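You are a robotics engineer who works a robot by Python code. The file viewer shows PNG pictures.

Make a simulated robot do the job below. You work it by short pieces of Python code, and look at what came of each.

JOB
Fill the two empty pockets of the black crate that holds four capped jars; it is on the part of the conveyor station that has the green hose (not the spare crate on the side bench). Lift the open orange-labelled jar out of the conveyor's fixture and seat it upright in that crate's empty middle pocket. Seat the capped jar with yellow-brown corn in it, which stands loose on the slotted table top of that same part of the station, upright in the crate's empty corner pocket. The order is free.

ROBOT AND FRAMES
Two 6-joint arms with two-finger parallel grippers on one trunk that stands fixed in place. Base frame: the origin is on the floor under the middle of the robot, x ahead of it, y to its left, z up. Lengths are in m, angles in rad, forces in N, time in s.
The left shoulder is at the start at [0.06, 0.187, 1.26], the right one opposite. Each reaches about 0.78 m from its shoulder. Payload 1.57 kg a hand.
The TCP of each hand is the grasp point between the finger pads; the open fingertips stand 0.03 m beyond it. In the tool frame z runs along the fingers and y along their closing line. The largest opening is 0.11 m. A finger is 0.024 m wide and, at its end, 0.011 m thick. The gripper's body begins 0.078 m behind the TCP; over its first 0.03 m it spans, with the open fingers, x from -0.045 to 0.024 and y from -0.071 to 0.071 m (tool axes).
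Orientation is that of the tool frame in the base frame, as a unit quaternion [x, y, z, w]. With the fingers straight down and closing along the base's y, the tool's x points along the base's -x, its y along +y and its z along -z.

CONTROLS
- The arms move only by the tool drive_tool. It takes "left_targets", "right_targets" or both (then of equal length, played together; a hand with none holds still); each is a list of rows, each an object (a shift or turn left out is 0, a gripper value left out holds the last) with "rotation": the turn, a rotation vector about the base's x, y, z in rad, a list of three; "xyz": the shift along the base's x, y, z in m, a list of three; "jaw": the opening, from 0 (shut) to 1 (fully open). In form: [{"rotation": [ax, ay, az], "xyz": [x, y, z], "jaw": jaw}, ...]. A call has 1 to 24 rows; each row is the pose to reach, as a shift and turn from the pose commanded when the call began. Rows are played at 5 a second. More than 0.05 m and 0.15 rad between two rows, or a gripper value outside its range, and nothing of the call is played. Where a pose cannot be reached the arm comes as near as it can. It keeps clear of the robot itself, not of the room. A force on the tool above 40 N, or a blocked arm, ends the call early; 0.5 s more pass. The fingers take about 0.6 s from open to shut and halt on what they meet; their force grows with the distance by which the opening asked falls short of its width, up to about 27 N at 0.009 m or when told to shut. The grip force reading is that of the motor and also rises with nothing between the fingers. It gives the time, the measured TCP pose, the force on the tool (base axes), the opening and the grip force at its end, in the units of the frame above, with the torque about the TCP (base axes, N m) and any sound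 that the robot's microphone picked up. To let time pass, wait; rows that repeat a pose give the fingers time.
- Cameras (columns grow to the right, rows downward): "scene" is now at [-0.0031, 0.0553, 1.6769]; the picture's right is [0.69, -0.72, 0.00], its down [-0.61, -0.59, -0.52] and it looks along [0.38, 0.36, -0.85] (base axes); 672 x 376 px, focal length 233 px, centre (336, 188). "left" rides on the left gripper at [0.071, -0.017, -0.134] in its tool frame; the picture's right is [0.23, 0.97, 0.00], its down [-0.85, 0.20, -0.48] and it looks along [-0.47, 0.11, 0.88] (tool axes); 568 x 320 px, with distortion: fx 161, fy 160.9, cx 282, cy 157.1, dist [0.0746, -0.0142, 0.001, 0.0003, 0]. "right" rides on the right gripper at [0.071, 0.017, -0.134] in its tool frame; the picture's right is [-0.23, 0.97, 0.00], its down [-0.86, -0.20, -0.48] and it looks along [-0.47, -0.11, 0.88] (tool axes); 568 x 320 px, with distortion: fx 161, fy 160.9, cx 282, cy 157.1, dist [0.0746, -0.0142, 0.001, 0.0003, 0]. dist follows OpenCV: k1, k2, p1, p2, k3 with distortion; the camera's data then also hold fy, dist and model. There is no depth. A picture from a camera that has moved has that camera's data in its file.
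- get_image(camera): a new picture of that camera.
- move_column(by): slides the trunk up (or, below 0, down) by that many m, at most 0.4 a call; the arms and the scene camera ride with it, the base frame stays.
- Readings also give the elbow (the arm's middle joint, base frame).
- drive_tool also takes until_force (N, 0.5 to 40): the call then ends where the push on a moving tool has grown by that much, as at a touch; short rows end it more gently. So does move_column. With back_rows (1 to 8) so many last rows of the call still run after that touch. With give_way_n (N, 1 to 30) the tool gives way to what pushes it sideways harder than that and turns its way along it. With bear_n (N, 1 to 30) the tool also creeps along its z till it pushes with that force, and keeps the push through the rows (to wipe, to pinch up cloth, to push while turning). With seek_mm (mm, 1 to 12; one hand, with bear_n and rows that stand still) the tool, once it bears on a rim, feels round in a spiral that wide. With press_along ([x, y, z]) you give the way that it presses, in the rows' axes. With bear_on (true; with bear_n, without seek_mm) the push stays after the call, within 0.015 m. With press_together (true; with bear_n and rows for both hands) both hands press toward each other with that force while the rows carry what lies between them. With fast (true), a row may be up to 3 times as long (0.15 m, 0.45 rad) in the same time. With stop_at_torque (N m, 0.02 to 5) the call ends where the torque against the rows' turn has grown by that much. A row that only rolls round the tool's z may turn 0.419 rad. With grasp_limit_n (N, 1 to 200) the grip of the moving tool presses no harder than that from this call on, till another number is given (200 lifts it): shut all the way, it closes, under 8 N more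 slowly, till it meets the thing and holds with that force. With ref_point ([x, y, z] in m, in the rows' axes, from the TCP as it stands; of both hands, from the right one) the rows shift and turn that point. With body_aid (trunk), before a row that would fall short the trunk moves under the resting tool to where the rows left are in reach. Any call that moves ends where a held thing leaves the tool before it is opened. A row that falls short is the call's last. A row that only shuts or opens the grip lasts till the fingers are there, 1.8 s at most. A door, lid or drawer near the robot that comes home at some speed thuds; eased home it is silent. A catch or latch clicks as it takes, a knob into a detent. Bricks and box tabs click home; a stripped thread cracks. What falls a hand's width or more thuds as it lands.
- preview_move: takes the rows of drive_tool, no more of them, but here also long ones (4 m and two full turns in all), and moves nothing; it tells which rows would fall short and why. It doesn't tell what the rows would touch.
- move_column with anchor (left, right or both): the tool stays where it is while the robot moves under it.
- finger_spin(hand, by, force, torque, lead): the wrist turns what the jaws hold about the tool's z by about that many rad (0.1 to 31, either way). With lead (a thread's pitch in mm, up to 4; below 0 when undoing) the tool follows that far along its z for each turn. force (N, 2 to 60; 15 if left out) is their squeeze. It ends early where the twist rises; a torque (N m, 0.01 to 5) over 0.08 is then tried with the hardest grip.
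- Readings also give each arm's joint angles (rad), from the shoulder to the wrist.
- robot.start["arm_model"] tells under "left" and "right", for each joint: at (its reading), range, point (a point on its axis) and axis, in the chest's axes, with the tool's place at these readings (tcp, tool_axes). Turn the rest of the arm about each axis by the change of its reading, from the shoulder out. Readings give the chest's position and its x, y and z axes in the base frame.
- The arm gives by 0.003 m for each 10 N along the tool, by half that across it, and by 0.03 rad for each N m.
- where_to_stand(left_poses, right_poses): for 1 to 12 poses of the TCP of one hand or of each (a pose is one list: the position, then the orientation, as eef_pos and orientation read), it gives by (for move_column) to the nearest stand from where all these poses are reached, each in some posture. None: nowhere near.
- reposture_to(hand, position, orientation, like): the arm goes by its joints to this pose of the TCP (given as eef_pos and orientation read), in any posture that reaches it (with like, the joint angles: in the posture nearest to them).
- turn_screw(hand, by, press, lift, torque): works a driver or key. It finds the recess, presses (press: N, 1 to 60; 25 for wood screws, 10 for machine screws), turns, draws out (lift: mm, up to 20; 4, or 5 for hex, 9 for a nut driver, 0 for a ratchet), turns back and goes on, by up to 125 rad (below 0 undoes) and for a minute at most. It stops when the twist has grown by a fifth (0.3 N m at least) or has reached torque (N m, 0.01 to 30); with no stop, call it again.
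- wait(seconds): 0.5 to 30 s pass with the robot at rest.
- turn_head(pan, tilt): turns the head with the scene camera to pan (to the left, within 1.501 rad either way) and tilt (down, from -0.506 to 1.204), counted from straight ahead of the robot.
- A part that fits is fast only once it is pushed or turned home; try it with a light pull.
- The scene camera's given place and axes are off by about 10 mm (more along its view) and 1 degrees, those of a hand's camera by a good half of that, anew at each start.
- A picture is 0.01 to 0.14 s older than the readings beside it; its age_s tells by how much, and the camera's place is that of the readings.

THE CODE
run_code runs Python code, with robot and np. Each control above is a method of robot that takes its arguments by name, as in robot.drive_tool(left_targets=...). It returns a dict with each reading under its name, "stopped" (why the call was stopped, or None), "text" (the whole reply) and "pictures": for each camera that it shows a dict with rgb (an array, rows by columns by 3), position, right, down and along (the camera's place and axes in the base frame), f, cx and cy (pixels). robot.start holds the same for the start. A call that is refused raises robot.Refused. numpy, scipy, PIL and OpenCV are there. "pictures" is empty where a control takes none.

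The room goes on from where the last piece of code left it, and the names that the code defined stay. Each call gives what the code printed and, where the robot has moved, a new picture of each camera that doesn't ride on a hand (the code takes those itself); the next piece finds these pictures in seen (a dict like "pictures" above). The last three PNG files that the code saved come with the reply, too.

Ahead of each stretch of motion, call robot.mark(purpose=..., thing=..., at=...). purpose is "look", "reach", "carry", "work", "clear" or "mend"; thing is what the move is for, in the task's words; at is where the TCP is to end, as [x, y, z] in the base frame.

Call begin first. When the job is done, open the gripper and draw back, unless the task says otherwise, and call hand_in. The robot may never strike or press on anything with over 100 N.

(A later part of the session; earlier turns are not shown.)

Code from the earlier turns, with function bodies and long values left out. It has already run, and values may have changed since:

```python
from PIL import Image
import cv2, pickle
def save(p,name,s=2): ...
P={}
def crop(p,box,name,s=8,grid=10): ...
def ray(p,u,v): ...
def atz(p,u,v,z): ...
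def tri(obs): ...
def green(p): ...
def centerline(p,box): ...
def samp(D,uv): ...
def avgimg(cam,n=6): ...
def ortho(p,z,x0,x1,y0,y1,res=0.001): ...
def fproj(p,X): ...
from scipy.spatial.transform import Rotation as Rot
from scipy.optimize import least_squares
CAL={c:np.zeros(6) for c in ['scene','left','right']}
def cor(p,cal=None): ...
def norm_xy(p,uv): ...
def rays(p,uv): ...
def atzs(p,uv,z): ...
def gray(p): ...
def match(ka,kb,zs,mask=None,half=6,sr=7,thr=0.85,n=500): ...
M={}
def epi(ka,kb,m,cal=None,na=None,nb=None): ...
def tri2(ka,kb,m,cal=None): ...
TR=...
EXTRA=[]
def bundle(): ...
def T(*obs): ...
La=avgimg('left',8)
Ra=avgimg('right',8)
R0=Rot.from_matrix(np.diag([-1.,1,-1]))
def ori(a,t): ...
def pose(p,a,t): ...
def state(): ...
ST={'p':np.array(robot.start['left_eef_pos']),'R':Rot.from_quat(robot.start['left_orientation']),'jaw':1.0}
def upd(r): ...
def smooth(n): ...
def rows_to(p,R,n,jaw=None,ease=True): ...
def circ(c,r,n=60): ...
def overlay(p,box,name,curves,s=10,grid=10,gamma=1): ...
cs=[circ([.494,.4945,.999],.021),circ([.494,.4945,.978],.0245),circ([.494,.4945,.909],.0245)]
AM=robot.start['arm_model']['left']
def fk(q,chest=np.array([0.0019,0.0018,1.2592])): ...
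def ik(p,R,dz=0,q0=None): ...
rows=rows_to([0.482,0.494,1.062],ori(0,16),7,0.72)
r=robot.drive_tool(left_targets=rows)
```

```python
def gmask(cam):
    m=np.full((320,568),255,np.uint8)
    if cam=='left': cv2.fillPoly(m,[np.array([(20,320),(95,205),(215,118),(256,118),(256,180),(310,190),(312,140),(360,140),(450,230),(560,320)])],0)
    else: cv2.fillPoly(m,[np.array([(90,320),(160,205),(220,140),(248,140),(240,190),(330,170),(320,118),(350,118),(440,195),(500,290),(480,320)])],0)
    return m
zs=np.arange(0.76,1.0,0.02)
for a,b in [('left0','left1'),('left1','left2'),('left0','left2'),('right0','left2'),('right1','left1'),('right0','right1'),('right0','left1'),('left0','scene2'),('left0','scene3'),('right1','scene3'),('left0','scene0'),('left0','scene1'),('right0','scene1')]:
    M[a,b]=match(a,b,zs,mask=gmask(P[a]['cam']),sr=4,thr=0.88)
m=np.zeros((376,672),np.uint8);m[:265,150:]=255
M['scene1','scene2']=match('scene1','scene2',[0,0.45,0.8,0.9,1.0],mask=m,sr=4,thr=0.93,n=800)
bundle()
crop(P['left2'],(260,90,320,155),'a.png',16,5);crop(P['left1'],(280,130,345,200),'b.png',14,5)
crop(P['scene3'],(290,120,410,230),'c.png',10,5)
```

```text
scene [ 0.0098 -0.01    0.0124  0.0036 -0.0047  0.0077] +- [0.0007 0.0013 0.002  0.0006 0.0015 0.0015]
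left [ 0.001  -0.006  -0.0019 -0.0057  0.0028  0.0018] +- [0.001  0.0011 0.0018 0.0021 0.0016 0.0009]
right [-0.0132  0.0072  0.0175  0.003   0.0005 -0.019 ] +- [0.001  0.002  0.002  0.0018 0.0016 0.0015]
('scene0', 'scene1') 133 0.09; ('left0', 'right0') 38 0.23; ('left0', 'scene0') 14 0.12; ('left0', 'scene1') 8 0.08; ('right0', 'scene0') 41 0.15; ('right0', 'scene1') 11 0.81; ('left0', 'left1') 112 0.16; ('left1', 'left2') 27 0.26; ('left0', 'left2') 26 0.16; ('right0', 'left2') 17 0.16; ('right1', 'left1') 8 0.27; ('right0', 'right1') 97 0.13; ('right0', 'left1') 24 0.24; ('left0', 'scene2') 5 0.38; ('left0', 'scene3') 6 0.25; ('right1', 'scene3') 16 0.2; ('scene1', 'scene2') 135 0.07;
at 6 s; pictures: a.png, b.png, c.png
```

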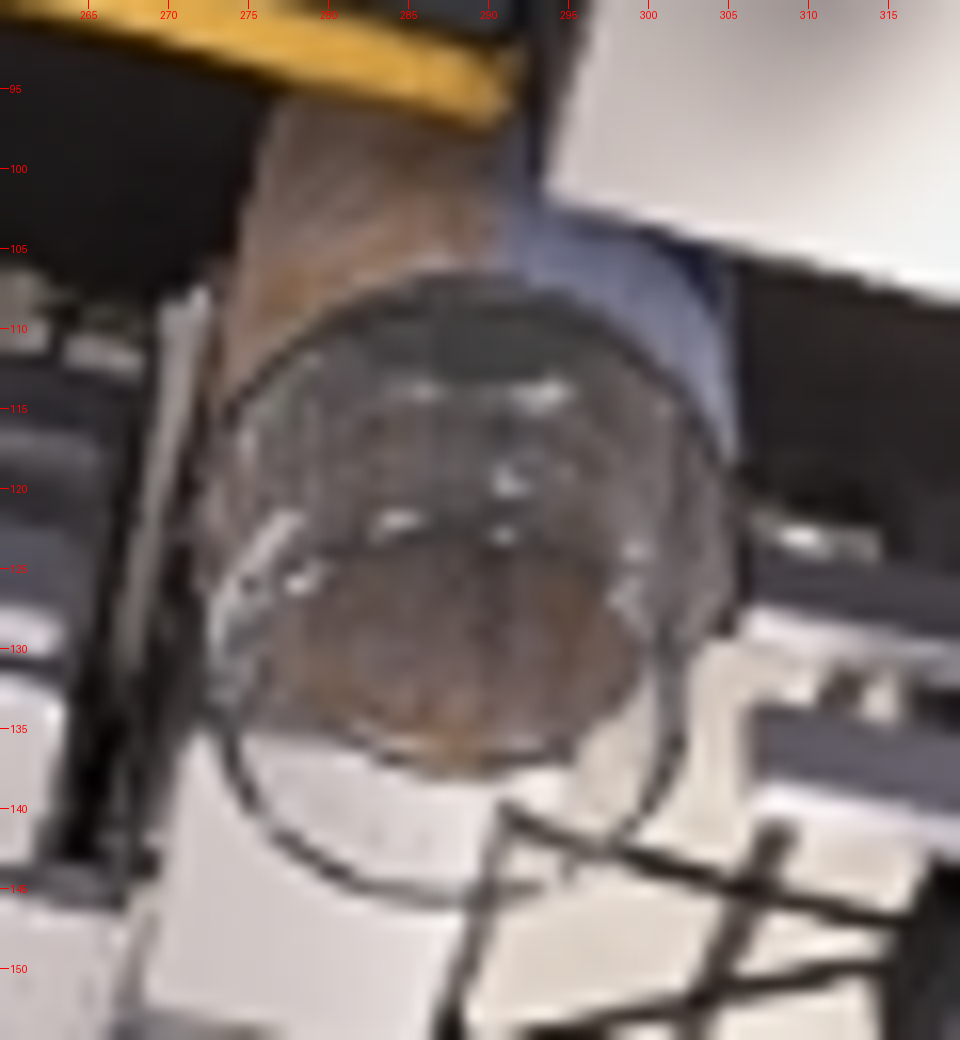

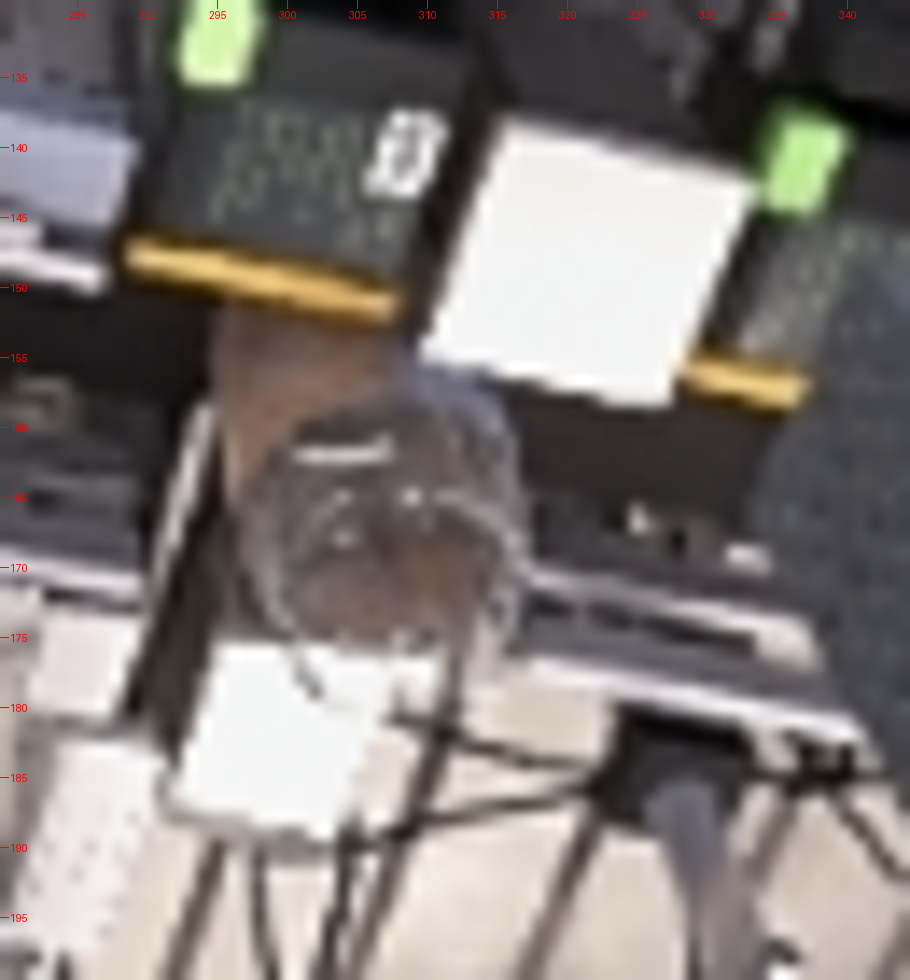

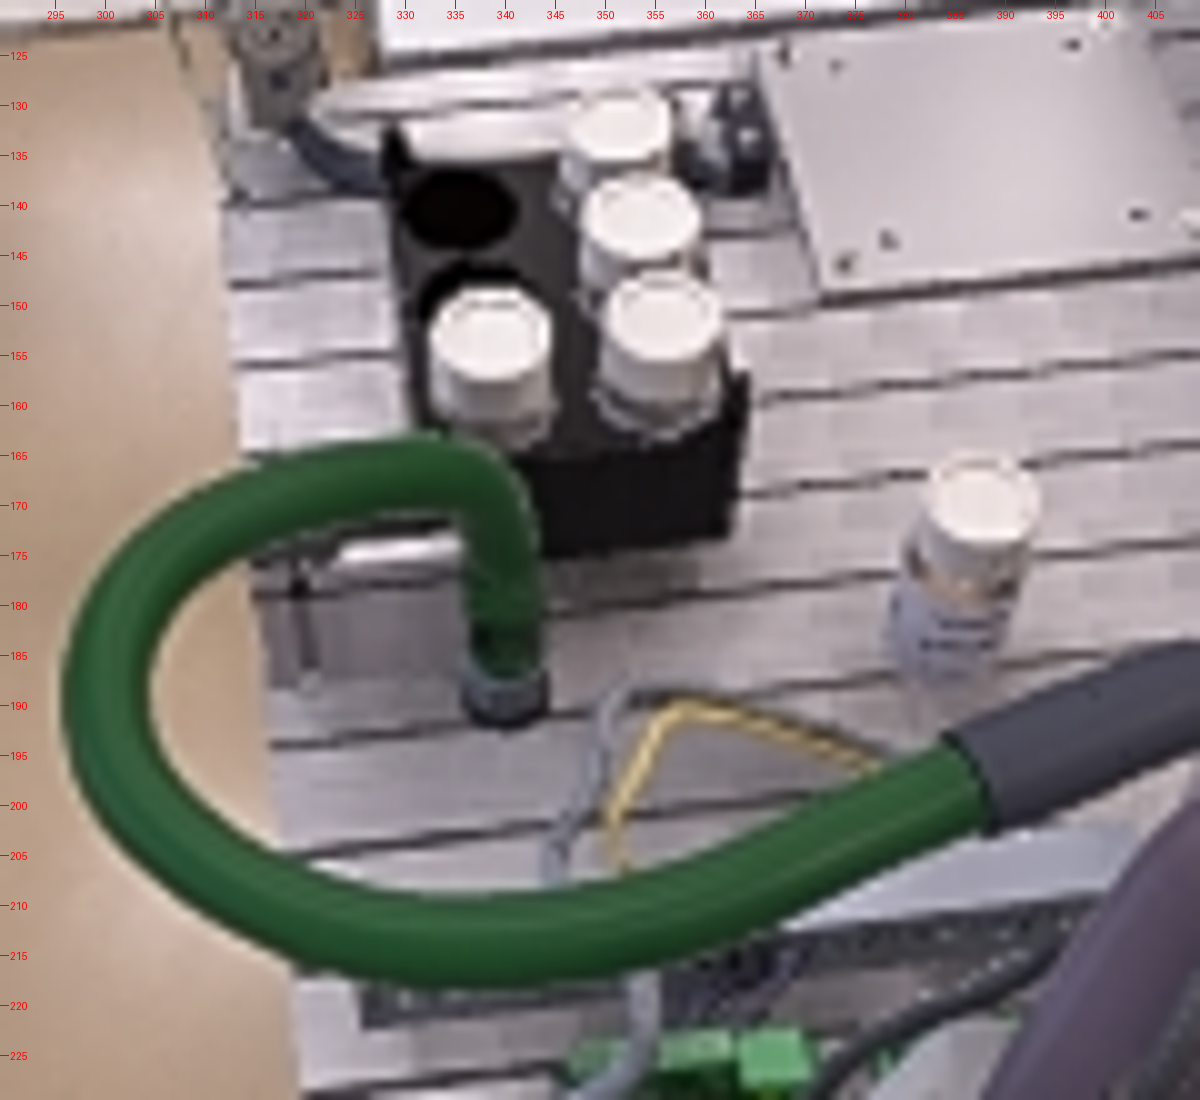

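```python
DEL={}
for k in P: P[k]['key']=k
def cor(p,cal=None,dl=None):
    c=(cal or CAL)[p['cam']]+(dl if dl is not None else DEL).get(p.get('key'),0)
    Mx=np.stack([p['right'],p['down'],p['along']],1)
    U,_,Vt=np.linalg.svd(Mx);Mx=U@Vt
    q=dict(p); q['position']=p['position']+Mx@c[3:]
    M2=Mx@Rot.from_rotvec(c[:3]).as_matrix(); q['right'],q['down'],q['along']=M2.T
    return q
def bundle2(verbose=True):
    tr={}
    for (a,b),m in M.items():
        if not len(m): continue
        e=epi(a,b,m)
        for row in m[abs(e)<1.2]:
            tr.setdefault((a,row[0],row[1]),[(a,row[0],row[1])]).append((b,row[2],row[3]))
    tracks=list(tr.values())+TR
    keys=sorted({o[0] for t in tracks for o in t})
    ti=np.array([i for i,t in enumerate(tracks) for o in t]); ki=np.array([keys.index(o[0]) for t in tracks for o in t]); uv=np.array([o[1:] for t in tracks for o in t],float)
    nx=np.zeros_like(uv)
    for j,k in enumerate(keys): nx[ki==j]=norm_xy(P[k],uv[ki==j])
    fo=np.array([P[k]['f'] for k in keys])[ki]; h=np.c_[nx,np.ones(len(nx))]; h/=np.linalg.norm(h,axis=1,keepdims=True)
    cams=['scene','left','right']; sig=np.r_[[0.012]*3,0.006,0.006,0.010,[0.007]*3,0.0035,0.0035,0.005,[0.007]*3,0.0035,0.0035,0.005]
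    sd=np.r_[[0.0015]*3,[0.0008]*3]
    def un(x): return {c:x[6*i:6*i+6]*sig[6*i:6*i+6] for i,c in enumerate(cams)},{k:x[18+6*j:24+6*j]*sd for j,k in enumerate(keys)}
    def res(x):
        cal,dl=un(x); C=[cor(P[k],cal,dl) for k in keys]
        O=np.array([c['position'] for c in C])[ki]; Rm=np.array([[c['right'],c['down'],c['along']] for c in C])[ki]
        d=np.einsum('ni,nij->nj',h,Rm); Q=np.eye(3)-d[:,:,None]*d[:,None,:]; w=np.ones(len(d))
        for it in range(2):
            A=np.zeros((len(tracks),3,3));b=np.zeros((len(tracks),3)); np.add.at(A,ti,Q*w[:,None,None]); np.add.at(b,ti,np.einsum('nij,nj->ni',Q,O)*w[:,None])
            X=np.linalg.solve(A+1e-12*np.eye(3),b[...,None])[...,0]; c=np.einsum('nij,nj->ni',Rm,X[ti]-O); w=(fo/200/np.maximum(c[:,2],.05))**2
        return (c[:,:2]/c[:,2:]-nx)*fo[:,None],X,cal,dl
    def f(x):
        r,X,cal,dl=res(x); r=r.ravel()/0.25; r=np.sign(r)*np.sqrt(2*np.log1p(r*r/2))
        return np.concatenate([r,x]+[e(cal,dl) for e in EXTRA])
    x0=np.r_[np.concatenate([CAL[c] for c in cams])/sig,np.concatenate([DEL.get(k,np.zeros(6))/sd for k in keys])]
    s=least_squares(f,x0,max_nfev=25); sdv=np.sqrt(np.diag(np.linalg.inv(s.jac.T@s.jac)))[:18]*sig
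    r,X,cal,dl=res(s.x); CAL.update(cal);DEL.update(dl)
    for i,c in enumerate(cams): print(c,CAL[c],'+-',sdv[6*i:6*i+6])
    if verbose:
        for j,k in enumerate(keys): print(k,(ki==j).sum(),round(np.median(abs(r[ki==j])),2),DEL[k])
    return tracks,X
tracks,XX=bundle2()
def fitcirc(obs,x0,fix={}):
    names=['x','y','z','r']; free=[i for i,n in enumerate(names) if n not in fix]
    def full(x):
        v=np.array([fix.get(n,0.) for n in names]); v[free]=x; return v
    C={k:cor(P[k]) for k in obs}
    def f(x):
        v=full(x); r=[]
        for k,uv in obs.items():
            X=atzs(C[k],uv,v[2]); dist=np.linalg.norm(v[:3]-C[k]['position'])
            r+=list((np.linalg.norm(X[:,:2]-v[:2],axis=1)-v[3])*C[k]['f']/dist)
        return r
    s=least_squares(f,np.array(x0)[free],x_scale=0.01); return full(s.x),np.round(s.fun,1)
rim={'left2':[(273.2,134.5),(275,139.3),(278.5,142.8),(282,144.8),(287,145.8),(292,145.2),(299.3,140.5),(301.7,135.5),(301.5,130),(284,122)],'left1':[(298.7,172),(302,179),(316.5,173),(314,166.8),(304,165.3)],'left0':[(294.6,150),(310,150),(302,157.8)],'right0':[(489.3,99),(511,89),(497,106.5),(501,85)]}
print(fitcirc(rim,[.495,.494,1.0,.02]))
print('sq corners',T(('left2',293.5,101.8),('left1',309.5,154.8),('left0',304.6,138),('right0',484.7,80.3)))
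print(T(('left2',322.5,109),('left1',327,158.3),('left0',318.5,141.2),('right0',507.5,75)))
print('sq2',T(('left2',271.5,135.3),('left1',294.8,175.2),('left0',292.8,155.3),('right0',468.5,109.3)))
print('stop',T(('left2',271.5,108.5),('left1',294.3,158.3),('left0',292.3,142.5),('right0',457,95.5)))
print('rail',T(('left2',253.5,91.5),('left1',286.7,150.3),('left0',286.3,134),('right0',456.3,87)))
for n,a,b,c in [('cap1',(226.5,172.7),(350.2,149.2),(351.2,132.7)),('cap2',(233,179.3),(352,157.5),(353.4,141.3)),('cap3',(240.7,187),(354.3,167),(355.8,151.2)),('cap4',(226,197.5),(338.7,168.5),(338.5,152.7)),('corner',(216,187.3),(335.4,156.5),(335.3,140.3))]:
    print(n,T(('scene0',*a),('scene1',*b),('scene3',*c)))
print('corn cap',T(('scene1',383.3,184),('left0',373.8,30),('scene3',387.5,169.5)))
for t in TR: print(T(*t))
```

```text
scene [ 0.0096 -0.013   0.0079  0.0036 -0.003   0.0122] +- [0.0022 0.0024 0.0031 0.0014 0.0022 0.0027]
left [-0.0012 -0.006  -0.0039 -0.0015 -0.0006  0.0049] +- [0.0024 0.0025 0.0031 0.0022 0.0018 0.0025]
right [-0.0086  0.012   0.0139  0.0018  0.0002 -0.0138] +- [0.0026 0.0029 0.0032 0.0019 0.0018 0.0025]
left0 144 0.06 [-0.0002 -0.0001 -0.001  -0.0002  0.0001  0.    ]
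left1 162 0.05 [ 0.0001 -0.0003  0.0009 -0.0004  0.0002  0.0004]
left2 68 0.08 [ 0.0001  0.0001 -0.      0.0005 -0.0003 -0.0003]
right0 152 0.07 [-0.0003  0.0005  0.0007  0.0006  0.0005 -0.0004]
right1 116 0.06 [-0.0001  0.     -0.     -0.0005 -0.0005  0.0001]
scene0 176 0.04 [ 0.0002  0.0003 -0.0003  0.0002 -0.      0.0002]
scene1 277 0.03 [-0.0001 -0.0001  0.0001 -0.0001  0.0001 -0.    ]
scene2 137 0.02 [-0.0001 -0.0004  0.0004  0.0002 -0.0002 -0.0002]
scene3 22 0.06 [ 0.0001 -0.     -0.     -0.0001  0.0001  0.0001]
(array([0.497 , 0.496 , 0.9995, 0.0191]), array([-1. , -0.6, -0.3,  0.2,  0.4,  0.3, -0.1, -0.3, -0.1, -1. ,  0.7,
       -0. , -0.7,  0.4,  1.7,  1.6,  0. , -0.6, -0.8,  0.2,  1.7,  0.6]))
sq corners (array([0.4704, 0.4962, 0.9637]), [array([-0.1, -0.2]), array([0.2, 0.1]), array([-0.1,  0. ]), array([-0.1, -0.1])])
(array([0.4699, 0.5363, 0.9651]), [array([ 0.3, -0. ]), array([-0.1,  0.4]), array([-0.1, -0.1]), array([-0.1, -0.3])])
sq2 (array([0.5283, 0.4776, 0.9686]), [array([-0.1,  0.1]), array([0.2, 0. ]), array([-0.1,  0. ]), array([-0.1, -0.1])])
stop (array([0.4991, 0.4697, 0.9417]), [array([ 0.2, -0. ]), array([0. , 0.3]), array([-0. , -0.3]), array([-0. ,  0.1])])
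rail (array([0.4708, 0.4436, 0.963 ]), [array([ 0. , -0.1]), array([ 0.2, -0.2]), array([-0.2, -0. ]), array([0.1, 0.3])])
cap1 (array([0.0922, 0.7895, 0.8918]), [array([-0.2, -0.2]), array([0.1, 0.2]), array([-0.1,  0.1])])
cap2 (array([0.0924, 0.7387, 0.8942]), [array([-0.1, -0.2]), array([0.1, 0.2]), array([-0.2, -0. ])])
cap3 (array([0.0928, 0.6829, 0.897 ]), [array([-0.2, -0.4]), array([0.1, 0.3]), array([-0.1,  0. ])])
cap4 (array([0.0263, 0.6815, 0.8998]), [array([-0.3, -0.4]), array([-0. ,  0.4]), array([0. , 0.1])])
corner (array([0.0238, 0.77  , 0.8769]), [array([-0.2, -0. ]), array([ 0.2, -0. ]), array([-0.1,  0.1])])
corn cap (array([0.1985, 0.5941, 0.8798]), [array([0. , 0.3]), array([ 0.3, -0. ]), array([ 0. , -0.2])])
(array([0.2252, 0.8087, 0.791 ]), [array([-0.1,  0.2]), array([0.3, 0.1]), array([0.4, 0. ])])
(array([0.3407, 0.8096, 0.79  ]), [array([ 0.1, -0. ]), array([-0. ,  0.1]), array([ 0.3, -0. ])])
(array([0.3404, 0.9238, 0.79  ]), [array([0.1, 0.1]), array([0. , 0.1]), array([0.5, 0. ])])
(array([0.4288, 0.4519, 0.9535]), [array([0.1, 0.2]), array([ 0.1, -0.1]), array([0.4, 0.1])])
(array([0.5418, 0.3723, 0.9675]), [array([0.1, 0.1]), array([0.1, 0. ]), array([ 0.1, -0. ])])
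at 6 s; pictures: none, as the robot has not moved
```

```python
def fingers(p,R,w):
    cs=[]
    for s in (-1,1):
        pts=np.array([[.012,s*w/2,-.03],[.012,s*w/2,.03],[.012,s*(w/2+.011),.03],[.012,s*w/2,.03],[-.012,s*w/2,.03],[-.012,s*w/2,-.03]]); cs.append(R.apply(pts)+p)
    return cs
print(fitcirc({'left2':rim['left2']},[.495,.494,1.0,.02],{'z':1.0}))
print(fitcirc({'left2':rim['left2']},[.495,.494,1.0,.02],{'z':1.003}))
cs=[circ([.497,.4962,1.0],.0191),circ([.497,.4962,.974],.0243),circ([.497,.4962,.91],.0243),circ([.497,.4962,.984],.0191)]
overlay(P['left2'],(225,85,350,175),'a.png',cs+fingers(ST['p'],ST['R'],.0788),10,5)
overlay(Ra,(435,60,535,135),'b.png',cs,10,5)
overlay(P['right2'],(480,65,568,140),'c.png',cs,12,5)
```

```text
(array([0.4973, 0.4966, 1.    , 0.0184]), array([-0.2, -0.1, -0.1,  0.2,  0.3,  0.1, -0.3, -0.2,  0.3,  0.1]))
(array([0.4951, 0.4962, 1.003 , 0.0181]), array([-0.2, -0.1, -0.1,  0.2,  0.3,  0.1, -0.3, -0.2,  0.3,  0.1]))
at 6 s; pictures: a.png, b.png, c.png
```

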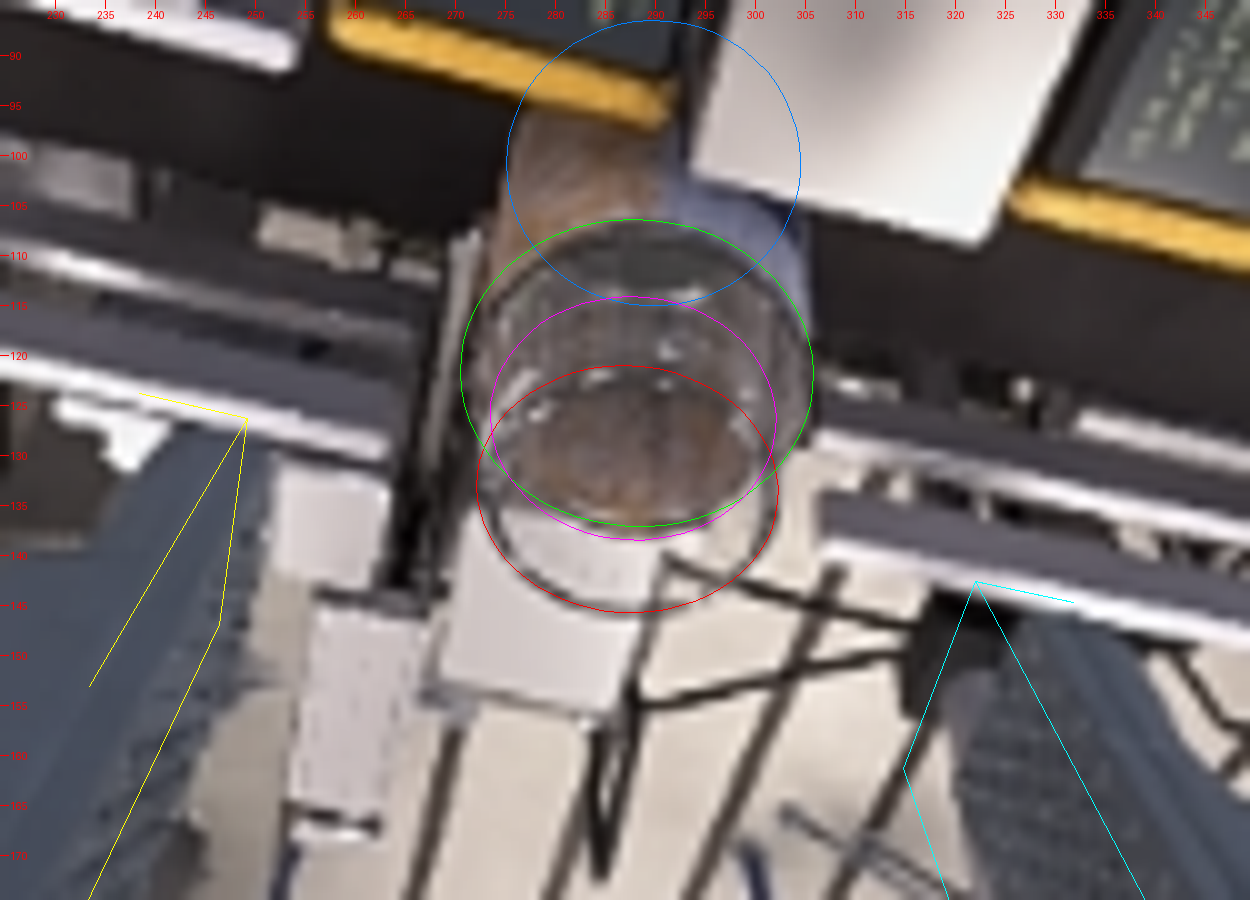

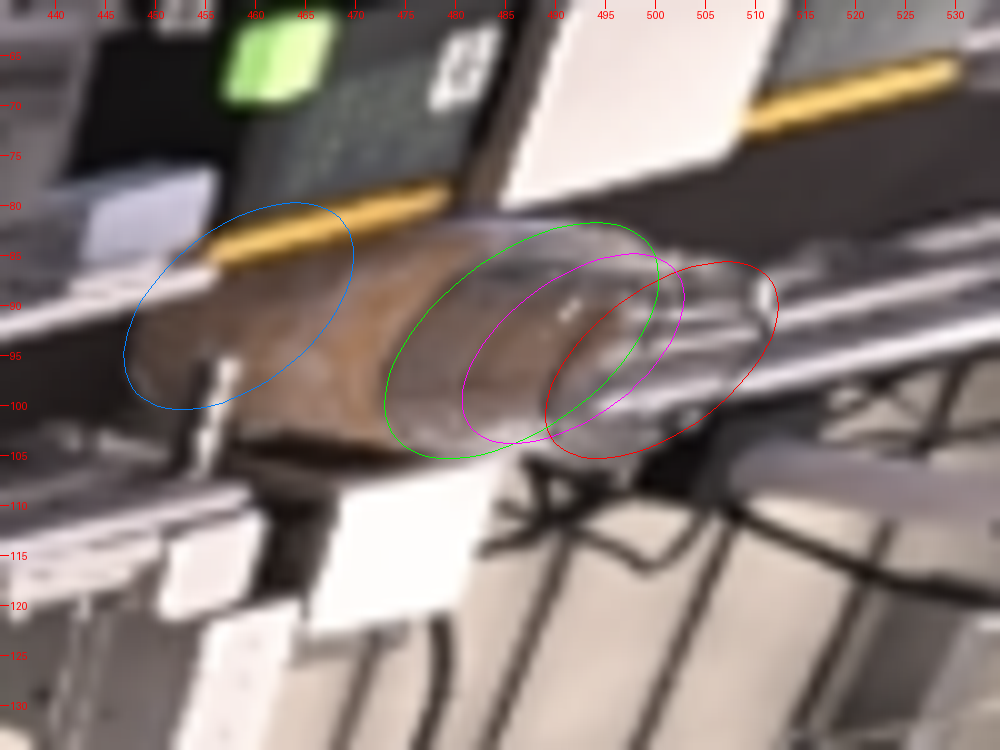

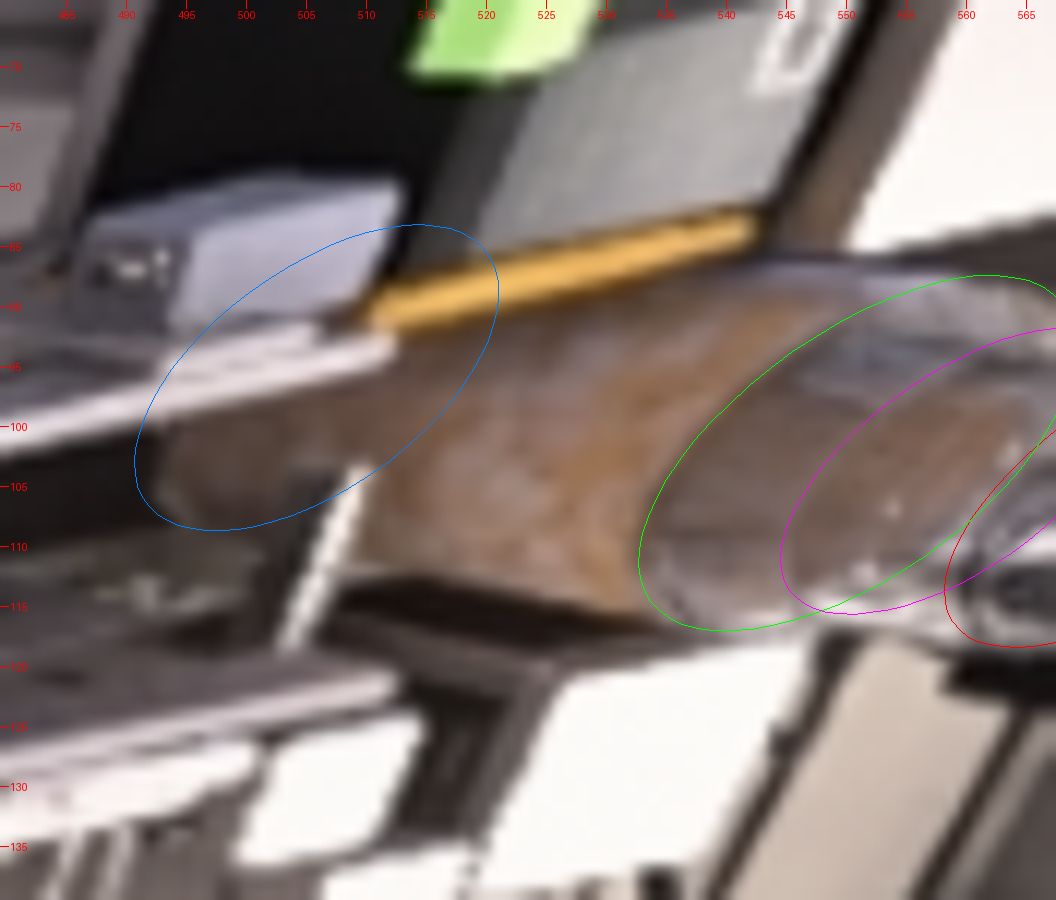

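```python
def multi(items,name,s=14,gamma=0.7):
    ims=[]
    for p,box in items:
        q=dict(p); q['rgb']=(255*(p['rgb']/255.)**gamma).astype(np.uint8); crop(q,box,'/tmp/t.bmp',s,5); ims.append(np.array(Image.open('/tmp/t.bmp')))
    rows=[np.hstack(ims[i:i+2]) for i in range(0,len(ims),2)]
    Image.fromarray(np.vstack(rows)).save(name)
multi([(P['left2'],(225,120,265,160)),(P['left2'],(308,137,348,177)),(P['left1'],(210,116,250,156)),(P['left1'],(323,140,363,180))],'a.png')
multi([(La,(210,116,250,156)),(La,(323,140,363,180)),(P['right2'],(210,140,250,180)),(P['right2'],(315,115,355,155))],'b.png')
```

```text
at 6 s; pictures: a.png, b.png
```

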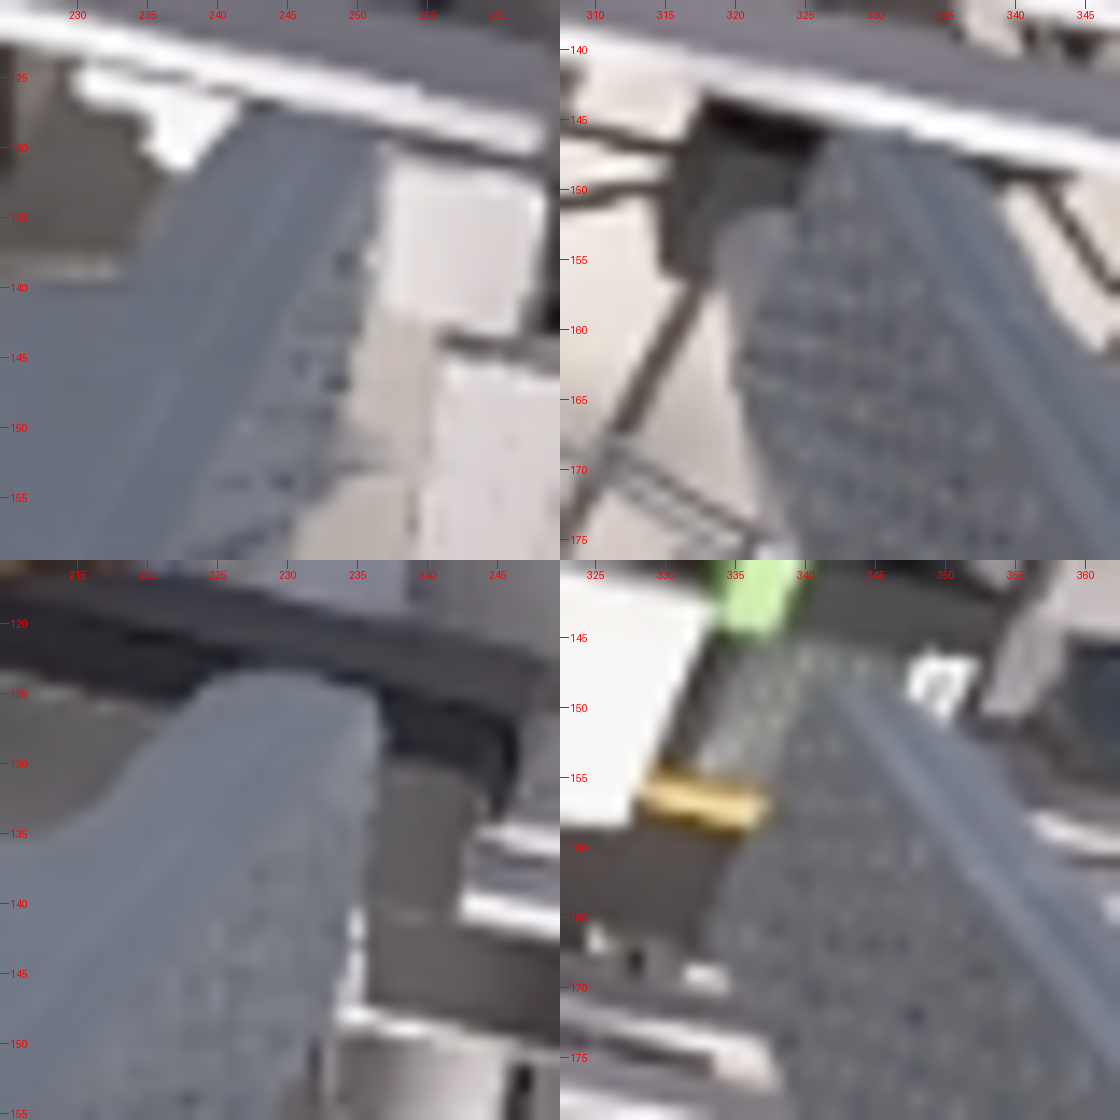

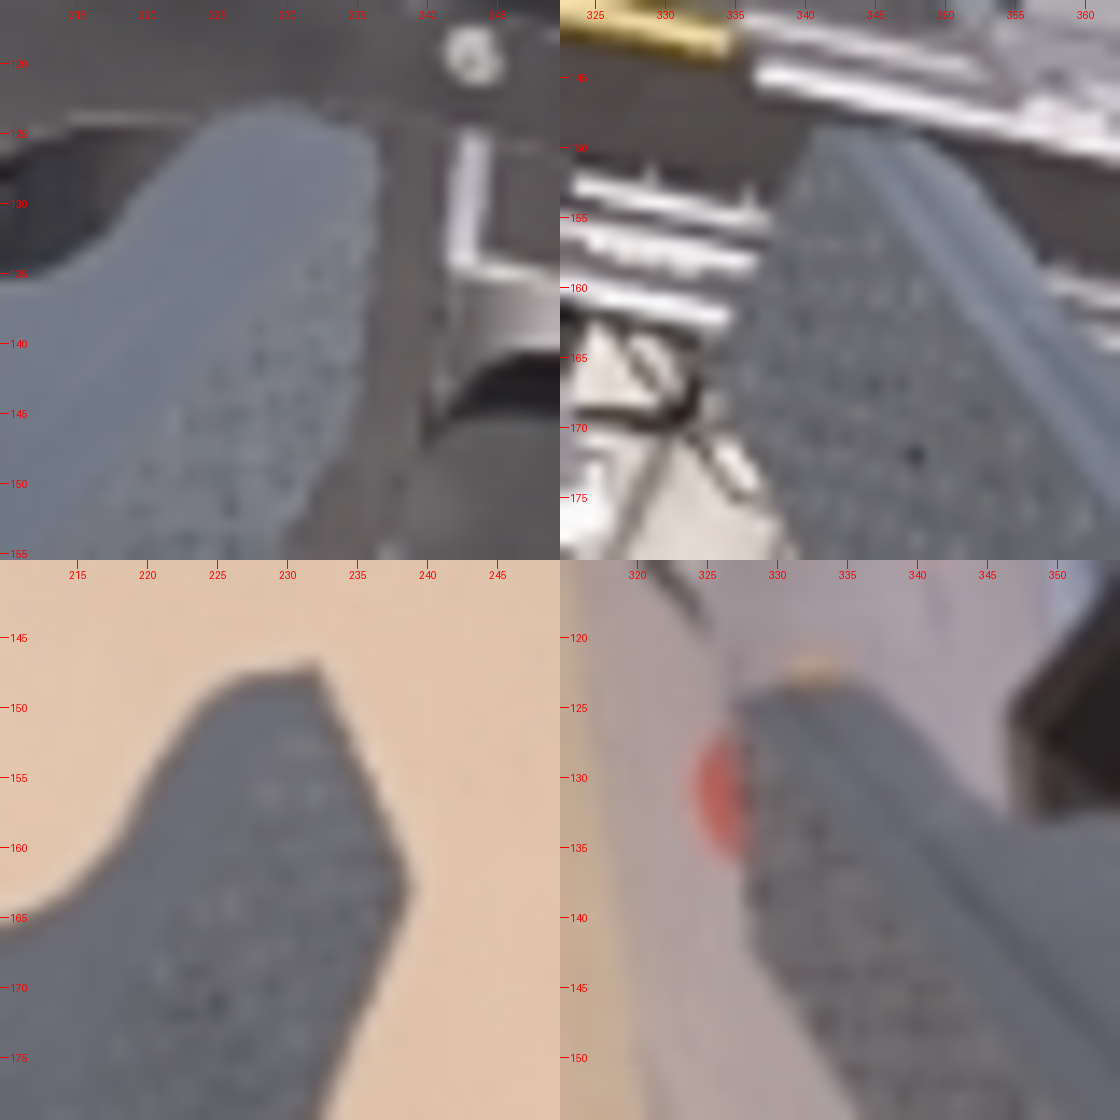

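```python
st=robot.start
FT=[('left0',np.array(st['left_eef_pos']),Rot.from_quat(st['left_orientation']),.1098,[(236.7,125.3),(234.9,146),(341,148.2),(332.5,165.7)]),
    ('left2',ST['p'].copy(),ST['R'],.0788,[(251.7,129),(249,149.5),(326.6,145.3),(319.5,163.3)]),
    ('right0',np.array(st['right_eef_pos']),Rot.from_quat(st['right_orientation']),.1101,[(232,146.4),(239.3,163),(326.8,124.3),(328.2,142.7)])]
def tipres(cal,dl):
    r=[]
    for k,p,Rr,w,uv in FT:
        X=Rr.apply([[.011,-w/2,.03],[-.011,-w/2,.03],[.011,w/2,.03],[-.011,w/2,.03]])+p
        r.append((fproj(cor(P[k],cal,dl),X)-uv).ravel()/0.6)
    return np.concatenate(r)
print(tipres(CAL,DEL).reshape(3,-1)*.6)
EXTRA[:]=[tipres]
tracks,XX=bundle2()
print(tipres(CAL,DEL).reshape(3,-1)*.6)
print(fitcirc(rim,[.495,.494,1.0,.02]))
print(fitcirc({'left2':rim['left2']},[.495,.494,1.0,.02],{'z':1.0}))
print('corn cap',T(('scene1',383.3,184),('left0',373.8,30),('scene3',387.5,169.5)))
for t in TR: print(T(*t))
```

```text
[[-3.1313 -1.6847 -3.0872 -2.7612 -4.7024 -1.5676 -3.7337 -1.9726]
 [-2.5286 -1.7299 -2.4445 -3.3129 -4.8345 -1.8435 -4.3853 -2.6849]
 [-1.1978 -0.6722 -1.664  -1.7837 -3.219  -0.0295 -2.634  -0.8349]]
scene [ 0.0091 -0.0111  0.01    0.0043  0.0001  0.015 ] +- [0.0016 0.0015 0.0019 0.0011 0.0015 0.0015]
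left [-0.0021 -0.0074 -0.002  -0.0049 -0.0031  0.0081] +- [0.0019 0.0018 0.0017 0.0006 0.0006 0.0008]
right [-0.0096  0.0098  0.0157 -0.0003 -0.0012 -0.0107] +- [0.0022 0.002  0.0016 0.0007 0.0007 0.001 ]
left0 144 0.05 [-0.0006  0.     -0.0009 -0.0003  0.0001  0.0001]
left1 162 0.05 [-0.0001 -0.0003  0.001  -0.0004  0.0005  0.0005]
left2 68 0.07 [ 0.0006 -0.     -0.0002  0.0004 -0.0007 -0.0003]
right0 152 0.06 [-0.0003  0.0005  0.0007  0.0006  0.0004 -0.0003]
right1 116 0.06 [-0.0001 -0.0001  0.     -0.0006 -0.0005  0.0001]
scene0 176 0.04 [ 0.0005  0.0006 -0.0003  0.0004 -0.0002  0.0003]
scene1 277 0.03 [-0.0001 -0.0002  0.0001 -0.0003  0.0002 -0.    ]
scene2 137 0.02 [-0.0003 -0.0005  0.0004  0.0001 -0.0001 -0.0003]
scene3 22 0.07 [ 0.     -0.0001  0.     -0.0002  0.0001  0.0001]
[[-0.3912  0.0285 -0.4971 -0.8006 -0.0647  0.2068  0.5222  0.0305]
 [ 0.5305  0.5105  0.4263 -0.8784 -0.5093  0.4212 -0.3934 -0.2272]
 [ 0.2144  0.386  -0.1839 -0.5682 -0.1097  0.4895  0.3859 -0.0428]]
(array([0.4977, 0.492 , 0.9962, 0.019 ]), array([-1. , -0.6, -0.3,  0.2,  0.4,  0.3, -0.1, -0.3, -0. , -1. ,  0.7,
        0. , -0.7,  0.4,  1.7,  1.7, -0. , -0.5, -0.8,  0.2,  1.7,  0.6]))
(array([0.4956, 0.4922, 1.    , 0.018 ]), array([-0.2, -0.2, -0.1,  0.2,  0.3,  0.1, -0.3, -0.2,  0.3,  0.1]))
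corn cap (array([0.2001, 0.5905, 0.8768]), [array([0.1, 0.3]), array([ 0.3, -0.1]), array([ 0. , -0.2])])
(array([0.2273, 0.8049, 0.7879]), [array([-0.1,  0.2]), array([0.3, 0.1]), array([0.4, 0. ])])
(array([0.3427, 0.8055, 0.7868]), [array([ 0.1, -0.1]), array([-0. ,  0.1]), array([ 0.3, -0. ])])
(array([0.3426, 0.9195, 0.7869]), [array([0.1, 0.1]), array([0. , 0.1]), array([0.4, 0. ])])
(array([0.4295, 0.4481, 0.9504]), [array([0.2, 0.2]), array([ 0.2, -0.1]), array([0.4, 0. ])])
(array([0.5421, 0.3684, 0.9647]), [array([0.1, 0. ]), array([0.1, 0. ]), array([ 0.1, -0. ])])
at 6 s; pictures: none, as the robot has not moved
```

```python
robot.mark(purpose='reach',thing='open orange-labelled jar',at=[0.492,0.4925,1.010])
r=robot.drive_tool(left_targets=rows_to([0.492,0.4925,1.010],ori(0,16),5,0.58)); upd(r)
def snap(k,cam='left',n=3):
    P[k]=avgimg(cam,n);P[k]['key']=k;P[k]['tcp']=ST['p'].copy();P[k]['R']=ST['R']; return P[k]
snap('left3')
J=np.array([.498,.4925,.9962])
def jar(J,h=.088): return [circ(J,.019),circ(J-[0,0,.026],.024),circ(J-[0,0,h],.024),circ(J-[0,0,.016],.019)]
overlay(P['left3'],(225,95,350,195),'a.png',jar(J)+fingers(ST['p'],ST['R'],r['left_width']),10,5)
crop(P['left3'],(225,95,350,195),'b.png',10,5)
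```

```text
{'stopped': None, 't': 7.1, 'left_eef_pos': [0.4918, 0.494, 1.0116], 'left_orientation': [0.003, 0.99, -0.003, 0.137], 'left_force': [-0.4, 0.4, 0.3], 'left_ft_torque': [-0.01, 0.0, 0.01], 'left_width': 0.0639, 'left_grasp_force': 0.1, 'left_joint angles': [0.698, 0.836, 0.0, 1.185, 0.225, 0.92, -0.82], 'left_elbow': [0.2394, 0.3364, 1.3272], "left joints allow a turn about the tool's z of": [2.094, -3.84], 'chest position': [0.0023, 0.0013, 1.1587]}
at 7 s; pictures: scene, a.png, b.png
```

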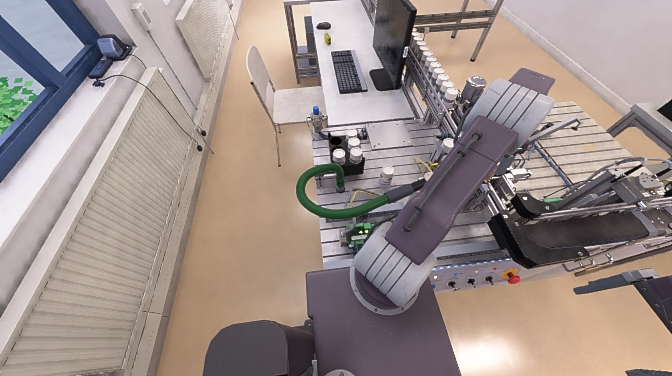

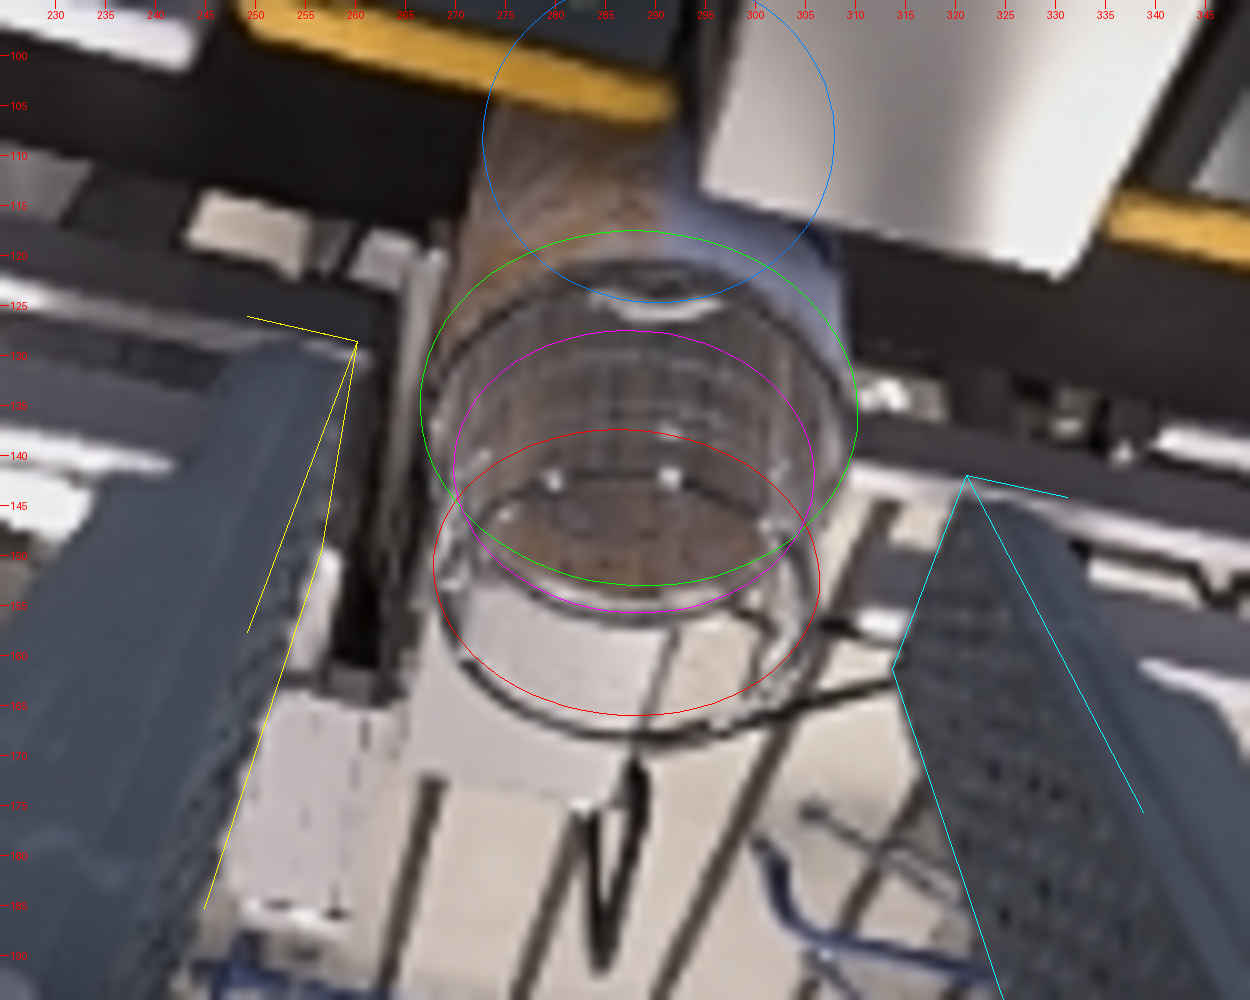

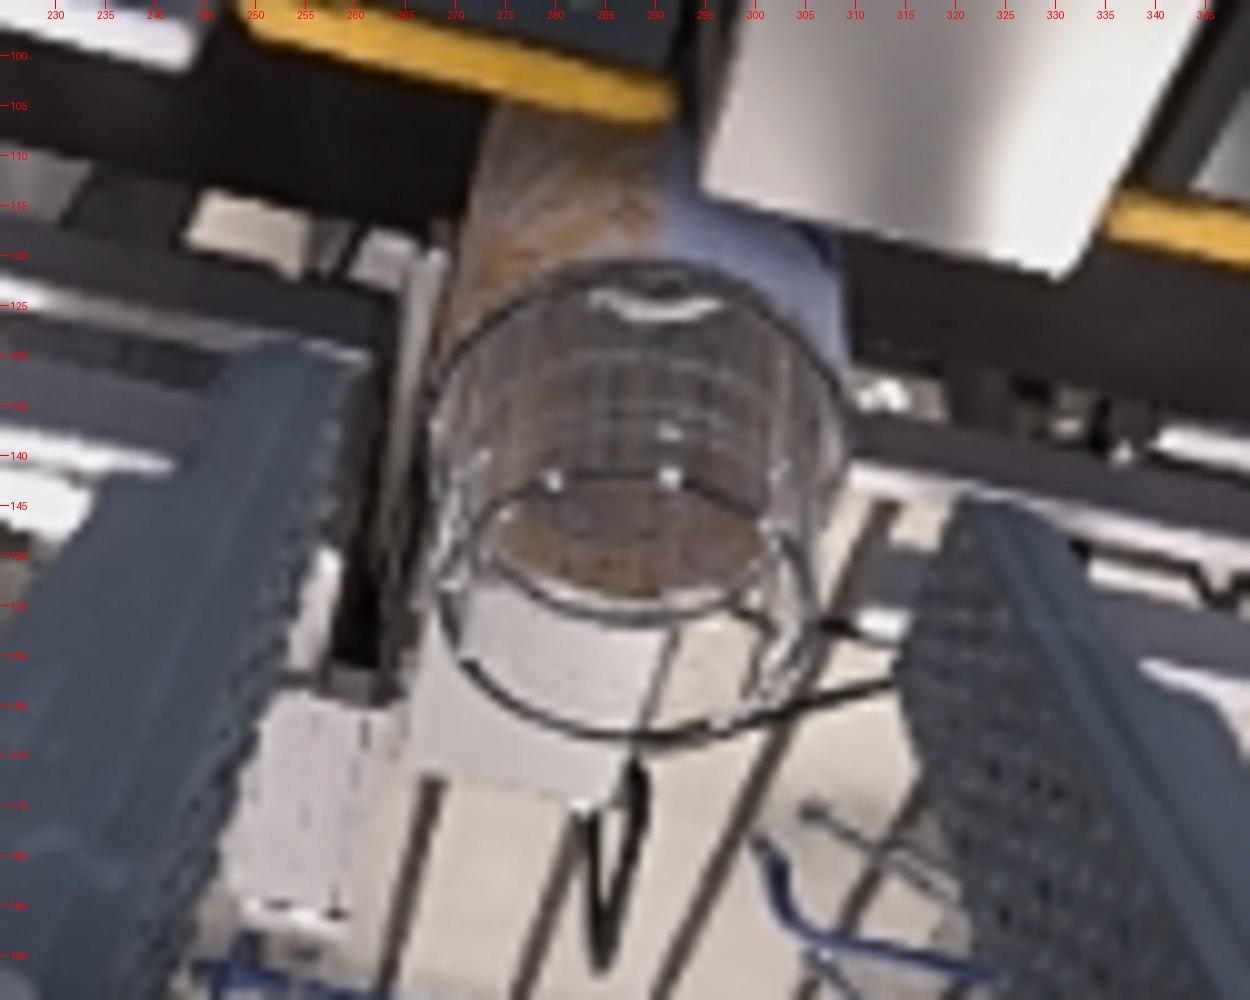

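```python
r=robot.drive_tool(left_targets=[{'jaw':0.0}],grasp_limit_n=18); upd(r); print(r['text'][-300:])
snap('left4')
overlay(P['left4'],(225,95,350,195),'a.png',jar(J)+fingers(ST['p'],ST['R'],r['left_width']),10,5)
```

```text
{'stopped': None, 't': 8.9, 'left_eef_pos': [0.4919, 0.4931, 1.0125], 'left_orientation': [0.003, 0.99, -0.001, 0.14], 'left_force': [0.0, -0.6, 2.2], 'left_mean force': [-0.15, 0.04, 0.8], 'left_ft_torque': [-0.09, -0.03, -0.05], 'left_width': 0.0371, 'left_grasp_force': 14.9, 'left_joint angles': [0.698, 0.833, 0.0, 1.194, 0.23, 0.911, -0.827], 'left_elbow': [0.24, 0.3367, 1.3263], "left joints allow a turn about the tool's z of": [2.094, -3.84], 'chest position': [0.0007, 0.0018, 1.16]}
2, 0.6]
right_elbow: [0.1953, -0.0966, 1.3972]
left joints allow a turn about the tool's z of: [2.094, -3.84]
trunk travel left (down, up): [-0.688, 0.302]
chest position: [0.0007, 0.0018, 1.16]
chest axes: [[1.0, 0.0, -0.0009], [0.0, 1.0, -0.0013], [0.0009, 0.0013, 1.0]]
head pan, tilt: [1.45, 1.0]
at 9 s; pictures: scene, a.png
```

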